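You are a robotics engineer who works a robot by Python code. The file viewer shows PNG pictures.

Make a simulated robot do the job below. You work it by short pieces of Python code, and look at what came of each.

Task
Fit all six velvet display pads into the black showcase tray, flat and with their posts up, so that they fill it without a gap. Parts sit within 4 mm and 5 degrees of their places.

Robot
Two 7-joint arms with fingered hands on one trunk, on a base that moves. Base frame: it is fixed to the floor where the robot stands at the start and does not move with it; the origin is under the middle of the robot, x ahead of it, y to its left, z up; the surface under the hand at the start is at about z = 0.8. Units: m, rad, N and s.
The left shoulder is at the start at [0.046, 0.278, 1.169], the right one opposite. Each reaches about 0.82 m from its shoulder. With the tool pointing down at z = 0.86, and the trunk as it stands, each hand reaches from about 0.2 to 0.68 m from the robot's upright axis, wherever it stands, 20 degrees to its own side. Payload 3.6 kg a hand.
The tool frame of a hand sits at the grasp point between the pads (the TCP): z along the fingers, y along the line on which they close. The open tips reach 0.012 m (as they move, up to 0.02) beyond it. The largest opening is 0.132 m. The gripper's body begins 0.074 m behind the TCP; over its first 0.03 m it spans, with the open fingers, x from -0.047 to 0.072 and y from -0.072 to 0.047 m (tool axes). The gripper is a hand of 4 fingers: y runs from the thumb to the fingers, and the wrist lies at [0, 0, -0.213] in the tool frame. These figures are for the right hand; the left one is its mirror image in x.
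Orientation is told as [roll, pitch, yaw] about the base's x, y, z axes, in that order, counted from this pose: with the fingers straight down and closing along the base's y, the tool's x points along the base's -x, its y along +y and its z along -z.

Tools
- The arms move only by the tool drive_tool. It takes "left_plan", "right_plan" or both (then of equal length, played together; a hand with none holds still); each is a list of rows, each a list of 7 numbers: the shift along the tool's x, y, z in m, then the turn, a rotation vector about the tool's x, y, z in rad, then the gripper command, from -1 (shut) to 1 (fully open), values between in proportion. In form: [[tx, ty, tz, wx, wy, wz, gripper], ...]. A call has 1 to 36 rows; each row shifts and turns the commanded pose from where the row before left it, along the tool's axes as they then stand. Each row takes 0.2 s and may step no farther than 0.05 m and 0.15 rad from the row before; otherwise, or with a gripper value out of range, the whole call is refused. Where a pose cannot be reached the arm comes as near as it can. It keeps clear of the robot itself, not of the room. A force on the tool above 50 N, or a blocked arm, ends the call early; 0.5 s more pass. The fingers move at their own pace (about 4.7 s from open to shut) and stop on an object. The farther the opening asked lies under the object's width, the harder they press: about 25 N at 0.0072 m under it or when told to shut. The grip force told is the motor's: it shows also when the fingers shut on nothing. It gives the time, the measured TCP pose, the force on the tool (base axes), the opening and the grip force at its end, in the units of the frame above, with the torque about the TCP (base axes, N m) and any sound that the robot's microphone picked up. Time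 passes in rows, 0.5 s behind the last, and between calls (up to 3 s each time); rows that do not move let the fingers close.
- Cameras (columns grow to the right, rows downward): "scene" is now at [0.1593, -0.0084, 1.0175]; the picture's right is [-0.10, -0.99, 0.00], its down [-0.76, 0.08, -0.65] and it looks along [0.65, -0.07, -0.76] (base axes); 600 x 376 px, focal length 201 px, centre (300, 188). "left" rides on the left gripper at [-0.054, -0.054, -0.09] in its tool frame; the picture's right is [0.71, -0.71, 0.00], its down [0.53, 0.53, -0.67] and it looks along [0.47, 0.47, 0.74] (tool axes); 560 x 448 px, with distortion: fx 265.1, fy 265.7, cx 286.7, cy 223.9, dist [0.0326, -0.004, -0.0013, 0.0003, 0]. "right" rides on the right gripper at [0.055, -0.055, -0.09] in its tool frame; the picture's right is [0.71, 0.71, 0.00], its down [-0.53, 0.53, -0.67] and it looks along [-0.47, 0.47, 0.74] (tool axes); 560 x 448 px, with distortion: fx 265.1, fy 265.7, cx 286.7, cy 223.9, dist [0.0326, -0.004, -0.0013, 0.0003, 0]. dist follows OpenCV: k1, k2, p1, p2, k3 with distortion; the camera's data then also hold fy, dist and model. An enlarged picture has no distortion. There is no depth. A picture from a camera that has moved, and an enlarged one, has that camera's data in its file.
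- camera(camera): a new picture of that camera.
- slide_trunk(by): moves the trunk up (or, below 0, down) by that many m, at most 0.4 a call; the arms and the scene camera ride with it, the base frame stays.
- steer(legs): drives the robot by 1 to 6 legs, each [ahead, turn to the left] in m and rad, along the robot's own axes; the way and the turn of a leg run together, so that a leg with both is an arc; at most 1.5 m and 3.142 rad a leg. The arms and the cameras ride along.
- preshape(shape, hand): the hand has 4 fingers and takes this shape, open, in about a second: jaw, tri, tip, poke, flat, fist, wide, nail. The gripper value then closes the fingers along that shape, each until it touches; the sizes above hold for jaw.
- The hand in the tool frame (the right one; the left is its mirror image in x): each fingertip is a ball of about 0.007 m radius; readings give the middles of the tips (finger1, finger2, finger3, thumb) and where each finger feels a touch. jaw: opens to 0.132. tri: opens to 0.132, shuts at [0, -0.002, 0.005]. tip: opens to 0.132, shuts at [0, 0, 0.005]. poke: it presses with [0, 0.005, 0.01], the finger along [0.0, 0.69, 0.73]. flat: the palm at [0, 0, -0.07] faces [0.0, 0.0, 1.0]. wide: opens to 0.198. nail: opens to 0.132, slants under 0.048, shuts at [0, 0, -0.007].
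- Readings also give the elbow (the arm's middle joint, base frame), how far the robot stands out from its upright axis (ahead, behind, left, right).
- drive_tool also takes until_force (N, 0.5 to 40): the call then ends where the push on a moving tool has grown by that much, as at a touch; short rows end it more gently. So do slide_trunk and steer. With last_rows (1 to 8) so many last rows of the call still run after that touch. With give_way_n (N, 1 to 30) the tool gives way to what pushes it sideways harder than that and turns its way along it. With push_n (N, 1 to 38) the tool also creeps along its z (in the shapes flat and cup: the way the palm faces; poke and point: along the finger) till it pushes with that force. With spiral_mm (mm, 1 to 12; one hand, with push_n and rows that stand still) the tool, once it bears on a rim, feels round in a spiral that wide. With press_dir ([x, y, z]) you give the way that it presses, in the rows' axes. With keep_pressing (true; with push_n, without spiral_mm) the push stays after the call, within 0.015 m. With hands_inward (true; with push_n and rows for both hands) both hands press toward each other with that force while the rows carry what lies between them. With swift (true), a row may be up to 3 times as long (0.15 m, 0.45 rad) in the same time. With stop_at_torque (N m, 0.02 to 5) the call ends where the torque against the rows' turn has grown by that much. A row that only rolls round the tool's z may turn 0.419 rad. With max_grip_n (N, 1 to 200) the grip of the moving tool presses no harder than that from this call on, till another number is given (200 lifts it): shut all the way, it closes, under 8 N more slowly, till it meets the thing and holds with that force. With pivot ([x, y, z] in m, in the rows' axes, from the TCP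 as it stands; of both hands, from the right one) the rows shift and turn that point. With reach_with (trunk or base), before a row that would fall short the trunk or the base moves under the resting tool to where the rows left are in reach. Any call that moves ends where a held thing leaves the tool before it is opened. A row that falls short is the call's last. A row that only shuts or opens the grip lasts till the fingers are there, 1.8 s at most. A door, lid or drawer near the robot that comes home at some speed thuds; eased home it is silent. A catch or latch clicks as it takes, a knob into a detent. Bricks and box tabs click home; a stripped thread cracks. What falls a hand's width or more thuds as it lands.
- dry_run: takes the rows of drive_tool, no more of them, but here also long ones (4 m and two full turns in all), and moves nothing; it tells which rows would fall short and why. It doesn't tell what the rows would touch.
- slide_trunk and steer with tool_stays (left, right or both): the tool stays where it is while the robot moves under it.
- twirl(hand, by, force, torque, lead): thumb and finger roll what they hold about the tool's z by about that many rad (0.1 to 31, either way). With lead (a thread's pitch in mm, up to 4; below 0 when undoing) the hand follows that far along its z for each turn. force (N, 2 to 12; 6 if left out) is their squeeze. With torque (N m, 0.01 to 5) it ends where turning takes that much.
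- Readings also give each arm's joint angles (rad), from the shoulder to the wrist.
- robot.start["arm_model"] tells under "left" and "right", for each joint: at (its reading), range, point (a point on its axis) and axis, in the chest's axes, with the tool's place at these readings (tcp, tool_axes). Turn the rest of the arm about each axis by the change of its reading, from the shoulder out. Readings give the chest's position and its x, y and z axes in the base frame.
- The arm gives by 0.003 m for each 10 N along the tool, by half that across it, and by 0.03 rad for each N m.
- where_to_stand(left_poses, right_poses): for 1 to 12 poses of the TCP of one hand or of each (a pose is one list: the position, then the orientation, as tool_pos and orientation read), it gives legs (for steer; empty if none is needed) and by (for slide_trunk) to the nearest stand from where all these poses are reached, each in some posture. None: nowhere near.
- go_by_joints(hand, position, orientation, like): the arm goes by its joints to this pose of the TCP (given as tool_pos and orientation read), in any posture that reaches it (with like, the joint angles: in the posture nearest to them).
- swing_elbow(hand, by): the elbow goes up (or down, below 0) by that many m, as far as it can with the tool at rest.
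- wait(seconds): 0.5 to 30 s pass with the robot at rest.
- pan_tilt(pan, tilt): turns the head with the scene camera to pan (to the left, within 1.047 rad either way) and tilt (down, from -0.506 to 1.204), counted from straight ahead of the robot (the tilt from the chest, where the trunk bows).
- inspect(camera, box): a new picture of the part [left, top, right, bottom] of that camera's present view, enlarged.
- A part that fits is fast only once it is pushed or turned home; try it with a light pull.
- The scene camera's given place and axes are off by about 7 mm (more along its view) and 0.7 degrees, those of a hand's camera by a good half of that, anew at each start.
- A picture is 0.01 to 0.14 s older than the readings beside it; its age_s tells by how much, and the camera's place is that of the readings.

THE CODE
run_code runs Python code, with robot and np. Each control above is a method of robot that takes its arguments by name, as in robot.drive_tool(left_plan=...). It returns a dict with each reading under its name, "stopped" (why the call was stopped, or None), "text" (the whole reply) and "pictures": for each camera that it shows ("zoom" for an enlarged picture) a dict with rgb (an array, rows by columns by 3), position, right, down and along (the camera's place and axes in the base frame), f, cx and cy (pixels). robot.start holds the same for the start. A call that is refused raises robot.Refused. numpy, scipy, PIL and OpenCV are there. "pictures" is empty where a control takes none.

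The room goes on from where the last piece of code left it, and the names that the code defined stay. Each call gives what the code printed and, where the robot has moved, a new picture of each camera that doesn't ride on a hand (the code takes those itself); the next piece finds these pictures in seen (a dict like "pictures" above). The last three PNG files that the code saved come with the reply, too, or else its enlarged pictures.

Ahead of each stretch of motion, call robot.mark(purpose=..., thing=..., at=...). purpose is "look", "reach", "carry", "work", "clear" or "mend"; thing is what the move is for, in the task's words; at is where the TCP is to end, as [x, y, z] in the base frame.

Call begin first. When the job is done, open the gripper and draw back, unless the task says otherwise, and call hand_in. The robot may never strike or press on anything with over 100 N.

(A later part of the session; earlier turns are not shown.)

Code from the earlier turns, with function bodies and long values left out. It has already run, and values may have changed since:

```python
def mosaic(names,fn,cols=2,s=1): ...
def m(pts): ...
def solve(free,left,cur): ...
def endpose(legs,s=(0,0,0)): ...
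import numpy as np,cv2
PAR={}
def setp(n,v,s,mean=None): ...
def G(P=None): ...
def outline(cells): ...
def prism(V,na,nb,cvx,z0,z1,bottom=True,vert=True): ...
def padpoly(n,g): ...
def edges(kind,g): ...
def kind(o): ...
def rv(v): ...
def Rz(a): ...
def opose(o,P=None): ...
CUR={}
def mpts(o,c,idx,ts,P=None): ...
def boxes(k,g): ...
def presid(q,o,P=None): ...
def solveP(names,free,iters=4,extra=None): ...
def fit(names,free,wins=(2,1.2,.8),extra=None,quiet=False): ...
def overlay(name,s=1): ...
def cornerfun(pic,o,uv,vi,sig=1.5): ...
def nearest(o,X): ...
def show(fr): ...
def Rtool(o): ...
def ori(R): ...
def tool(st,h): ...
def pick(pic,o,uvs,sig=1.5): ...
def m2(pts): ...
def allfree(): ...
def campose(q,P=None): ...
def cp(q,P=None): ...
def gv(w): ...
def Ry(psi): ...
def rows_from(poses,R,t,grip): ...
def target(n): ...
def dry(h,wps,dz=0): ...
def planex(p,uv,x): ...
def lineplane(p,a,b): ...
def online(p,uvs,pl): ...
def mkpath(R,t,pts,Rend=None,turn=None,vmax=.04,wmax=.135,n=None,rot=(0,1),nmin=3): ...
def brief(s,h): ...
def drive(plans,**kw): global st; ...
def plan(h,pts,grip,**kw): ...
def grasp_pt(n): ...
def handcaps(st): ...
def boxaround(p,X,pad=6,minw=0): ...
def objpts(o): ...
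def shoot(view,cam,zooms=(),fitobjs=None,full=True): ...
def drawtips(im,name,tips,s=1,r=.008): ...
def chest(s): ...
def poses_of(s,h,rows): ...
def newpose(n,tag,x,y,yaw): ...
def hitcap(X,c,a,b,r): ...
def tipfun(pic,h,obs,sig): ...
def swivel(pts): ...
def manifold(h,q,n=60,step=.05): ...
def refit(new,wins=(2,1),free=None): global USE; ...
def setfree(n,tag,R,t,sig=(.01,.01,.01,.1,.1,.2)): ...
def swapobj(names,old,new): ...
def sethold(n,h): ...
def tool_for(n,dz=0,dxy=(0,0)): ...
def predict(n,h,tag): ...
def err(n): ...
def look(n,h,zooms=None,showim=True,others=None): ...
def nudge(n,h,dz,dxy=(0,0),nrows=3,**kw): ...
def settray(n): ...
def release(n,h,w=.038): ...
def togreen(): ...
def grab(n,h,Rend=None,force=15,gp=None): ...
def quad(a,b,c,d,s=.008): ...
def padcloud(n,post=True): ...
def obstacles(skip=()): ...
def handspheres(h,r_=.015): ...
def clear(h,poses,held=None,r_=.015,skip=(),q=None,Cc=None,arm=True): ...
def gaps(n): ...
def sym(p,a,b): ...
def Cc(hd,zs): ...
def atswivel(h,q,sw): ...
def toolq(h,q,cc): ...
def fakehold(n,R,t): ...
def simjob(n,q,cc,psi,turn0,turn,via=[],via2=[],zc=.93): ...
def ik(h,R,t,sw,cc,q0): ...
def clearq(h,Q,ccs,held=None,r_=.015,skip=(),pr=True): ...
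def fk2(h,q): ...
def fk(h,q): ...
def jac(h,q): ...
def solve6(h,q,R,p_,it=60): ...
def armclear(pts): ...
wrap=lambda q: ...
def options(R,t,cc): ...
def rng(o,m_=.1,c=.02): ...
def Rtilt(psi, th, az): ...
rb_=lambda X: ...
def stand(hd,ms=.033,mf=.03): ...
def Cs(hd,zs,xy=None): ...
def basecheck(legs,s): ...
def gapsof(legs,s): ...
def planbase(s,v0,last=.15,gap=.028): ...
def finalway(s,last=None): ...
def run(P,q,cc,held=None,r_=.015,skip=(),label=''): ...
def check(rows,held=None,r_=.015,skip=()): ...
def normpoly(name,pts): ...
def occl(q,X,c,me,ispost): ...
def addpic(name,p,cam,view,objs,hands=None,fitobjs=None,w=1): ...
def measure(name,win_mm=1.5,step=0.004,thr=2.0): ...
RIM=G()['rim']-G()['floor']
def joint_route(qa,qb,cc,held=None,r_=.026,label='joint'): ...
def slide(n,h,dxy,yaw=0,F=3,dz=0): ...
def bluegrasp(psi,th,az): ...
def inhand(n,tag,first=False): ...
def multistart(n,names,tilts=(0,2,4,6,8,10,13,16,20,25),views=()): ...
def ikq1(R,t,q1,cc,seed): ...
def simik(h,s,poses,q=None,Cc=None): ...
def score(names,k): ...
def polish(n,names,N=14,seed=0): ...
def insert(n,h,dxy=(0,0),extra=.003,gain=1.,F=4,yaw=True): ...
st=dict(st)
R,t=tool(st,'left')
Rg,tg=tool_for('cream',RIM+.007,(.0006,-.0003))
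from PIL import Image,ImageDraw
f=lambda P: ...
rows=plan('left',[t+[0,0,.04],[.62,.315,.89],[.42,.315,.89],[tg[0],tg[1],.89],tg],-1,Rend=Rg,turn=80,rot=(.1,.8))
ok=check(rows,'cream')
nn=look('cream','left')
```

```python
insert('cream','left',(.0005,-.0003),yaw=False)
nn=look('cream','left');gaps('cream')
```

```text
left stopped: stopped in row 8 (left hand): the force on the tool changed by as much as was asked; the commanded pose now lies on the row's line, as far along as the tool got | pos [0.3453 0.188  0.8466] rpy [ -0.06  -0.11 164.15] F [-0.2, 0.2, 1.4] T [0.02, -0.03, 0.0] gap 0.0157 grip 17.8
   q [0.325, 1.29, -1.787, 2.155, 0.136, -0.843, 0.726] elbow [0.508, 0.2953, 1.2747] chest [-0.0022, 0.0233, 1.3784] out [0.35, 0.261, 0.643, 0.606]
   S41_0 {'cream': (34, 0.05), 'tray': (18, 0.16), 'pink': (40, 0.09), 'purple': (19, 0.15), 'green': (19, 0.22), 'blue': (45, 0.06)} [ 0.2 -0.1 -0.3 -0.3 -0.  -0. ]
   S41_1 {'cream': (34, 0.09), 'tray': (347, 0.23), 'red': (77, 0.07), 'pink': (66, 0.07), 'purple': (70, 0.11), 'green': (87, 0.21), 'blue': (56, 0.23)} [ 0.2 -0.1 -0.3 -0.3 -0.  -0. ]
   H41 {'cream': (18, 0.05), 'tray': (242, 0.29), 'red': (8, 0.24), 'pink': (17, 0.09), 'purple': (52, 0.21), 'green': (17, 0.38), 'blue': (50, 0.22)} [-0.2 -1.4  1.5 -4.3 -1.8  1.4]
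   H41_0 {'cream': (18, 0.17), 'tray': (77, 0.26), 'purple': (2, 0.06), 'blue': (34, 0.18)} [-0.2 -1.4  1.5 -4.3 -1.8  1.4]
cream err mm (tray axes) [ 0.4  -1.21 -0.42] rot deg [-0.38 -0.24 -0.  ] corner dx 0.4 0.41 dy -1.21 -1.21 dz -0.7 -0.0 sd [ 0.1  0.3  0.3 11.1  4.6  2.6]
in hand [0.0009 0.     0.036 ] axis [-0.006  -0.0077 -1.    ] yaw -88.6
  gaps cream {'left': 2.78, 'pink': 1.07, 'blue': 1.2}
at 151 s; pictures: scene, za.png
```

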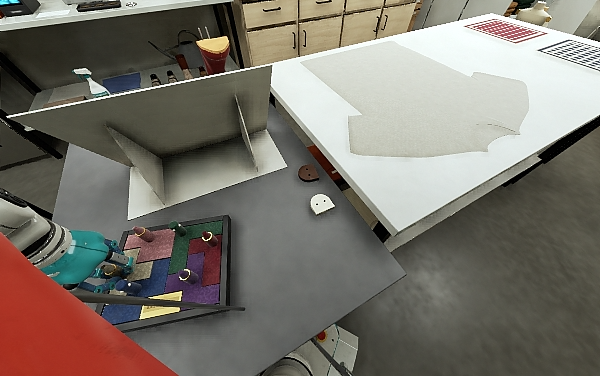

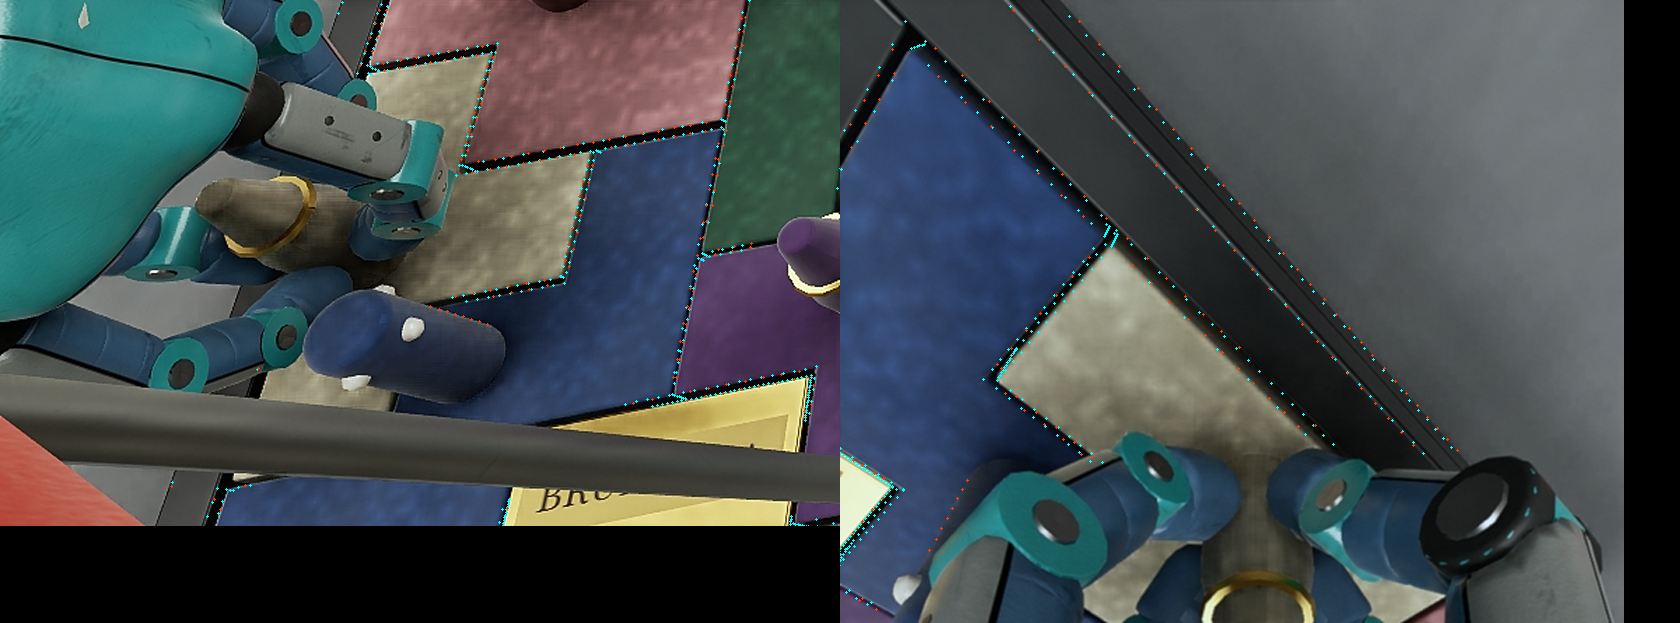

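```python
release('cream','left',.036)
settray('cream')
R,t=tool(st,'left')
for end in ([.33,.25,1.0],[.345,.22,1.0],[.32,.26,.98]):
    rows=plan('left',[t+[0,0,.04],t+[0,0,.09],end],gv(.036),Rend=R)
    print(check(rows),[p[1].round(3).tolist() for p in poses_of(st,'left',rows)])
```

```text
left stopped: None | pos [0.3434 0.1876 0.8472] rpy [ -0.06   0.   164.15] F [0.4, -0.2, -0.9] T [-0.03, -0.03, 0.02] gap 0.0358 grip 0.0
   q [0.321, 1.288, -1.787, 2.155, 0.133, -0.845, 0.728] elbow [0.5077, 0.2969, 1.2726] chest [-0.002, 0.0233, 1.3784] out [0.35, 0.261, 0.643, 0.606]
 7 sign 0.100 rack 0.048 mg [1.44 0.72 0.64 0.   2.7  1.09 2.28] err 0.065 dq 0.13 sw -5 q [ 0.29  1.84 -1.92  2.51 -0.08 -0.81  0.71] {'hand-tray': 0.021, 'hand-cream': -0.006, 'hand-pink': 0.025, 'hand-blue': 0.014}
left hand would fall short: row 5, 6, 7 (row 5: joint 4 at its end (1 is at the shoulder); short by 0.032 m and 0.0 rad; another posture of the arm reaches the last pose; with reach_with the robot looks for a place from which the rows are in reach)
False [[0.343, 0.188, 0.859], [0.343, 0.188, 0.882], [0.343, 0.188, 0.917], [0.34, 0.204, 0.948], [0.335, 0.226, 0.975], [0.332, 0.242, 0.992], [0.33, 0.25, 1.0]]
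 7 sign 0.099 rack 0.056 mg [1.48 0.74 0.69 0.   2.7  1.09 2.28] err 0.068 dq 0.12 sw 8 q [ 0.4   1.82 -1.88  2.51  0.12 -0.83  0.62] {'hand-tray': 0.02, 'hand-cream': -0.006, 'hand-pink': 0.024, 'hand-blue': 0.014}
left hand would fall short: row 5, 6, 7 (row 5: joint 4 at its end (1 is at the shoulder); short by 0.018 m and 0.0 rad; the last pose is in reach with the trunk moved by -0.4 m; with reach_with the robot looks for a place from which the rows are in reach)
False [[0.343, 0.188, 0.858], [0.343, 0.188, 0.879], [0.343, 0.188, 0.911], [0.344, 0.194, 0.942], [0.344, 0.206, 0.971], [0.345, 0.215, 0.991], [0.345, 0.22, 1.0]]
 7 sign 0.099 rack 0.048 mg [1.37 0.82 0.65 0.   2.69 1.09 2.22] err 0.035 dq 0.12 sw -13 q [ 0.22  1.74 -1.91  2.51 -0.17 -0.85  0.78] {'hand-tray': 0.02, 'hand-cream': -0.006, 'hand-pink': 0.025, 'hand-blue': 0.014}
left hand would fall short: row 5, 6 (row 5: joint 3, 4 at its end (1 is at the shoulder); short by 0.01 m and 0.0 rad; another posture of the arm reaches the last pose; with reach_with the robot looks for a place from which the rows are in reach)
False [[0.343, 0.188, 0.859], [0.343, 0.188, 0.881], [0.343, 0.188, 0.915], [0.337, 0.206, 0.942], [0.329, 0.232, 0.962], [0.323, 0.251, 0.974], [0.32, 0.26, 0.98]]
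at 152 s; pictures: scene
```

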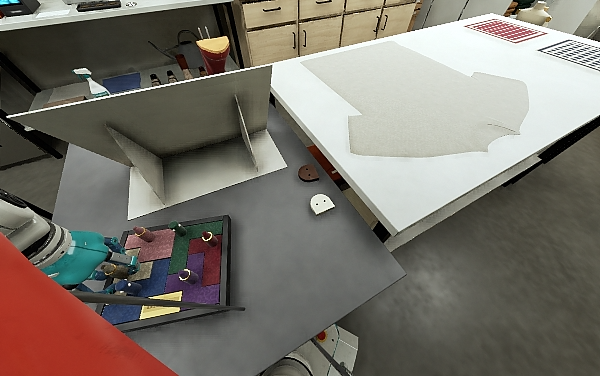

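```python
for end,dy in (([.42,.29,.96],0),([.43,.30,.97],-20),([.44,.30,.96],-30),([.42,.28,.97],-30),([.40,.30,.95],-20)):
    rows=plan('left',[t+[0,0,.04],t+[0,0,.08],end],gv(.036),Rend=Rz(np.radians(dy))@R,rot=(.4,1))
    print(end,dy,check(rows,r_=.025),[p[1].round(3).tolist() for p in poses_of(st,'left',rows)])
```

```text
8 sign 0.099 rack 0.050 mg [1.48 0.69 0.69 0.11 2.7  1.1  2.28] err 0.000 dq 0.13 sw 3 q [ 0.34  1.88 -1.88  2.3   0.09 -0.42  0.59] {'hand-tray': 0.02, 'hand-cream': 0.002, 'hand-pink': 0.025, 'hand-blue': 0.011}
every row is in reach
[0.42, 0.29, 0.96] 0 True [[0.343, 0.188, 0.858], [0.343, 0.188, 0.881], [0.345, 0.19, 0.914], [0.362, 0.213, 0.93], [0.381, 0.238, 0.942], [0.401, 0.264, 0.951], [0.414, 0.281, 0.957], [0.42, 0.29, 0.96]]
 8 sign 0.100 rack 0.048 mg [1.48 0.63 0.63 0.11 2.71 1.12 2.28] err 0.000 dq 0.14 sw 3 q [ 0.4   1.93 -1.94  2.28  0.12 -0.36  0.19] {'hand-tray': 0.022, 'hand-cream': 0.002, 'hand-pink': 0.026, 'hand-blue': 0.011}
every row is in reach
[0.43, 0.3, 0.97] -20 True [[0.343, 0.188, 0.86], [0.343, 0.188, 0.886], [0.35, 0.196, 0.92], [0.37, 0.223, 0.937], [0.39, 0.248, 0.949], [0.409, 0.272, 0.959], [0.423, 0.29, 0.966], [0.43, 0.3, 0.97]]
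 9 sign 0.100 rack 0.050 mg [1.48 0.67 0.6  0.12 2.71 1.12 2.28] err 0.000 dq 0.15 sw 4 q [ 0.44  1.9  -1.97  2.23  0.14 -0.34  0.  ] {'hand-tray': 0.021, 'hand-cream': 0.002, 'hand-pink': 0.026, 'hand-blue': 0.011}
every row is in reach
[0.44, 0.3, 0.96] -30 True [[0.343, 0.188, 0.86], [0.343, 0.188, 0.885], [0.35, 0.195, 0.918], [0.371, 0.219, 0.932], [0.388, 0.239, 0.94], [0.403, 0.257, 0.947], [0.42, 0.276, 0.953], [0.433, 0.291, 0.957], [0.44, 0.3, 0.96]]
 9 sign 0.100 rack 0.050 mg [1.48 0.66 0.59 0.1  2.7  1.11 2.28] err 0.000 dq 0.15 sw 5 q [ 0.47  1.91 -1.97  2.34  0.16 -0.44  0.  ] {'hand-tray': 0.021, 'hand-cream': 0.002, 'hand-pink': 0.025, 'hand-blue': 0.011}
every row is in reach
[0.42, 0.28, 0.97] -30 True [[0.343, 0.188, 0.859], [0.343, 0.188, 0.883], [0.347, 0.192, 0.917], [0.363, 0.212, 0.934], [0.377, 0.228, 0.944], [0.389, 0.243, 0.952], [0.403, 0.259, 0.96], [0.414, 0.272, 0.966], [0.42, 0.28, 0.97]]
 8 sign 0.100 rack 0.050 mg [1.47 0.74 0.63 0.11 2.71 1.11 2.28] err 0.000 dq 0.12 sw -4 q [ 0.31  1.83 -1.93  2.3  -0.11 -0.47  0.41] {'hand-tray': 0.021, 'hand-cream': 0.002, 'hand-pink': 0.025, 'hand-blue': 0.011}
every row is in reach
[0.4, 0.3, 0.95] -20 True [[0.343, 0.188, 0.859], [0.343, 0.188, 0.883], [0.346, 0.193, 0.916], [0.36, 0.221, 0.93], [0.373, 0.246, 0.937], [0.385, 0.271, 0.944], [0.395, 0.29, 0.948], [0.4, 0.3, 0.95]]
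at 152 s; pictures: scene
```

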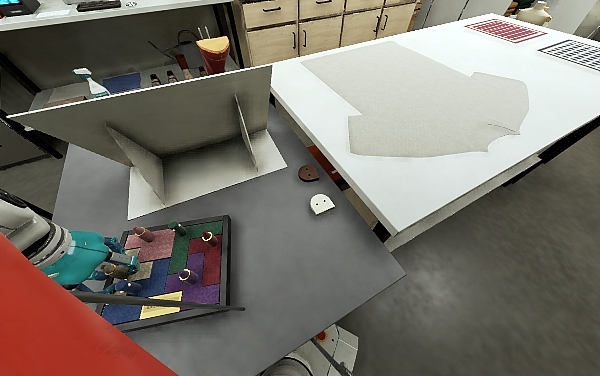

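```python
end=[.42,.28,.975]
rows=plan('left',[t+[0,0,.04],t+[0,0,.09],end],gv(.036),Rend=R)
rows=[list(r_) for r_ in rows]
for r_ in rows[4:]: r_[6]=gv(.07)
if check(rows,r_=.025):
    robot.mark(purpose='clear',thing='cream velvet display pad',at=end)
    drive({'left':rows})
    fo=[o for o in CUR.values() if '@T' in o or 'tray' in o];print(fo)
    nn=shoot('SF','scene',['tray'],fitobjs=fo,full=False)
    refit(nn)
    for n in CUR:
        if n!='tray': err(n)
    print(PAR[CUR['tray']])
    z=robot.inspect(camera='scene',box=[85,200,255,345])['pictures']['zoom']
    Image.fromarray(z['rgb']).resize((1200,int(1200*z['rgb'].shape[0]/z['rgb'].shape[1])),Image.LANCZOS).save('zb.png')
    mosaic([overlay(nn[0],1.8)],'za.png')
    Image.fromarray(robot.camera(camera='left')['pictures']['left']['rgb']).save('zc.png')
```

```text
8 sign 0.099 rack 0.049 mg [1.48 0.64 0.68 0.07 2.68 1.09 2.28] err 0.000 dq 0.14 sw 6 q [ 0.39  1.93 -1.88  2.35  0.18 -0.44  0.5 ] {'hand-tray': 0.02, 'hand-cream': 0.002, 'hand-pink': 0.025, 'hand-blue': 0.011}
every row is in reach
left stopped: None | pos [0.4218 0.2821 0.9756] rpy [  0.    -0.11 164.15] F [0.7, 0.3, -0.5] T [0.01, -0.01, 0.03] gap 0.07 grip 0.0
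   q [0.319, 1.941, -1.819, 2.353, 0.185, -0.421, 0.496] elbow [0.4829, 0.3533, 1.4672] chest [-0.002, 0.0235, 1.3784] out [0.35, 0.261, 0.646, 0.606]
['tray@0', 'cream@T32', 'red@T13', 'pink@T19', 'purple@T3', 'green@T8', 'blue@T26']
SF_0 {'tray@0': (371, 0.22), 'cream@T32': (48, 0.08), 'red@T13': (77, 0.09), 'pink@T19': (65, 0.09), 'purple@T3': (70, 0.15), 'green@T8': (87, 0.19), 'blue@T26': (56, 0.14)} [ 0.      0.     -0.0003  0.      0.0004 -0.0002]
cream err mm (tray axes) [ 0.26 -1.27  0.06] rot deg [ 0.02 -0.03  0.06] corner dx 0.25 0.31 dy -1.32 -1.22 dz 0.0 0.1 sd [0.2 0.3 0.3 1.9 1.9 4.3]
red err mm (tray axes) [-0.65  0.96  0.13] rot deg [0.   0.   0.17] corner dx -0.8 -0.6 dy 0.71 1.01 dz 0.1 0.1 sd [0.1 0.1 0.1 0.  0.  0.9]
pink err mm (tray axes) [ 0.82 -0.42  0.11] rot deg [0.   0.   0.05] corner dx 0.78 0.87 dy -0.47 -0.41 dz 0.1 0.1 sd [0.1 0.2 0.2 0.  0.  1.3]
purple err mm (tray axes) [0.11 0.35 0.29] rot deg [-0.   0.  -0.1] corner dx 0.02 0.2 dy 0.26 0.44 dz 0.3 0.3 sd [0.  0.1 0.1 0.  0.  0.5]
green err mm (tray axes) [-0.46 -0.02  0.17] rot deg [-0.   -0.    0.16] corner dx -0.5 -0.22 dy -0.25 0.03 dz 0.2 0.2 sd [0.1 0.  0.1 0.  0.  0.6]
blue err mm (tray axes) [ 0.36 -0.56 -0.08] rot deg [-0.   -0.   -0.02] corner dx 0.34 0.38 dy -0.58 -0.54 dz -0.1 -0.1 sd [0.1 0.2 0.3 0.  0.  1.7]
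[ 0.3208  0.1077 -0.     -0.     -0.     -0.3009]
at 154 s; pictures: scene, zb.png, zc.png
```

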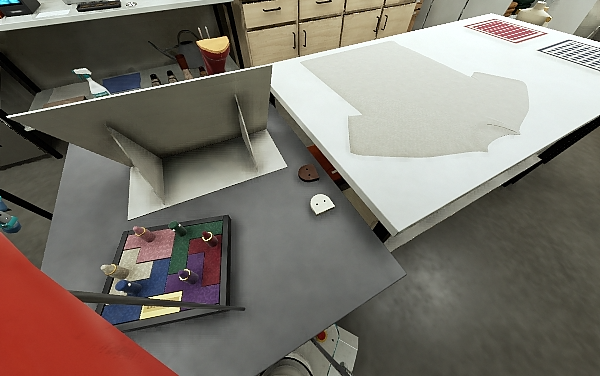

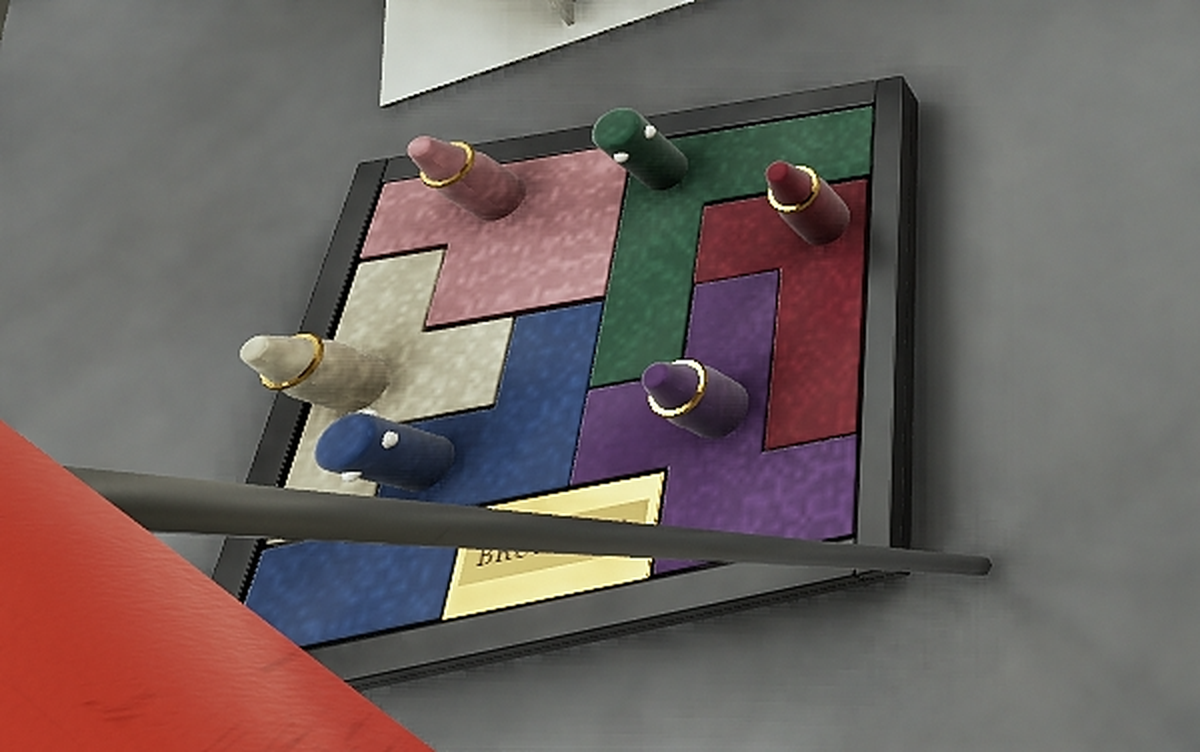

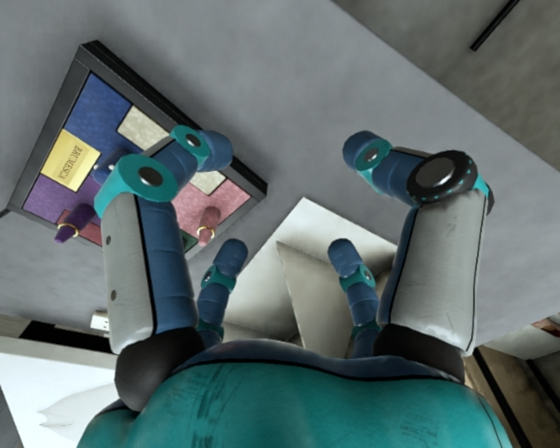

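Request:
hand_in()

```text
Handed in.
```

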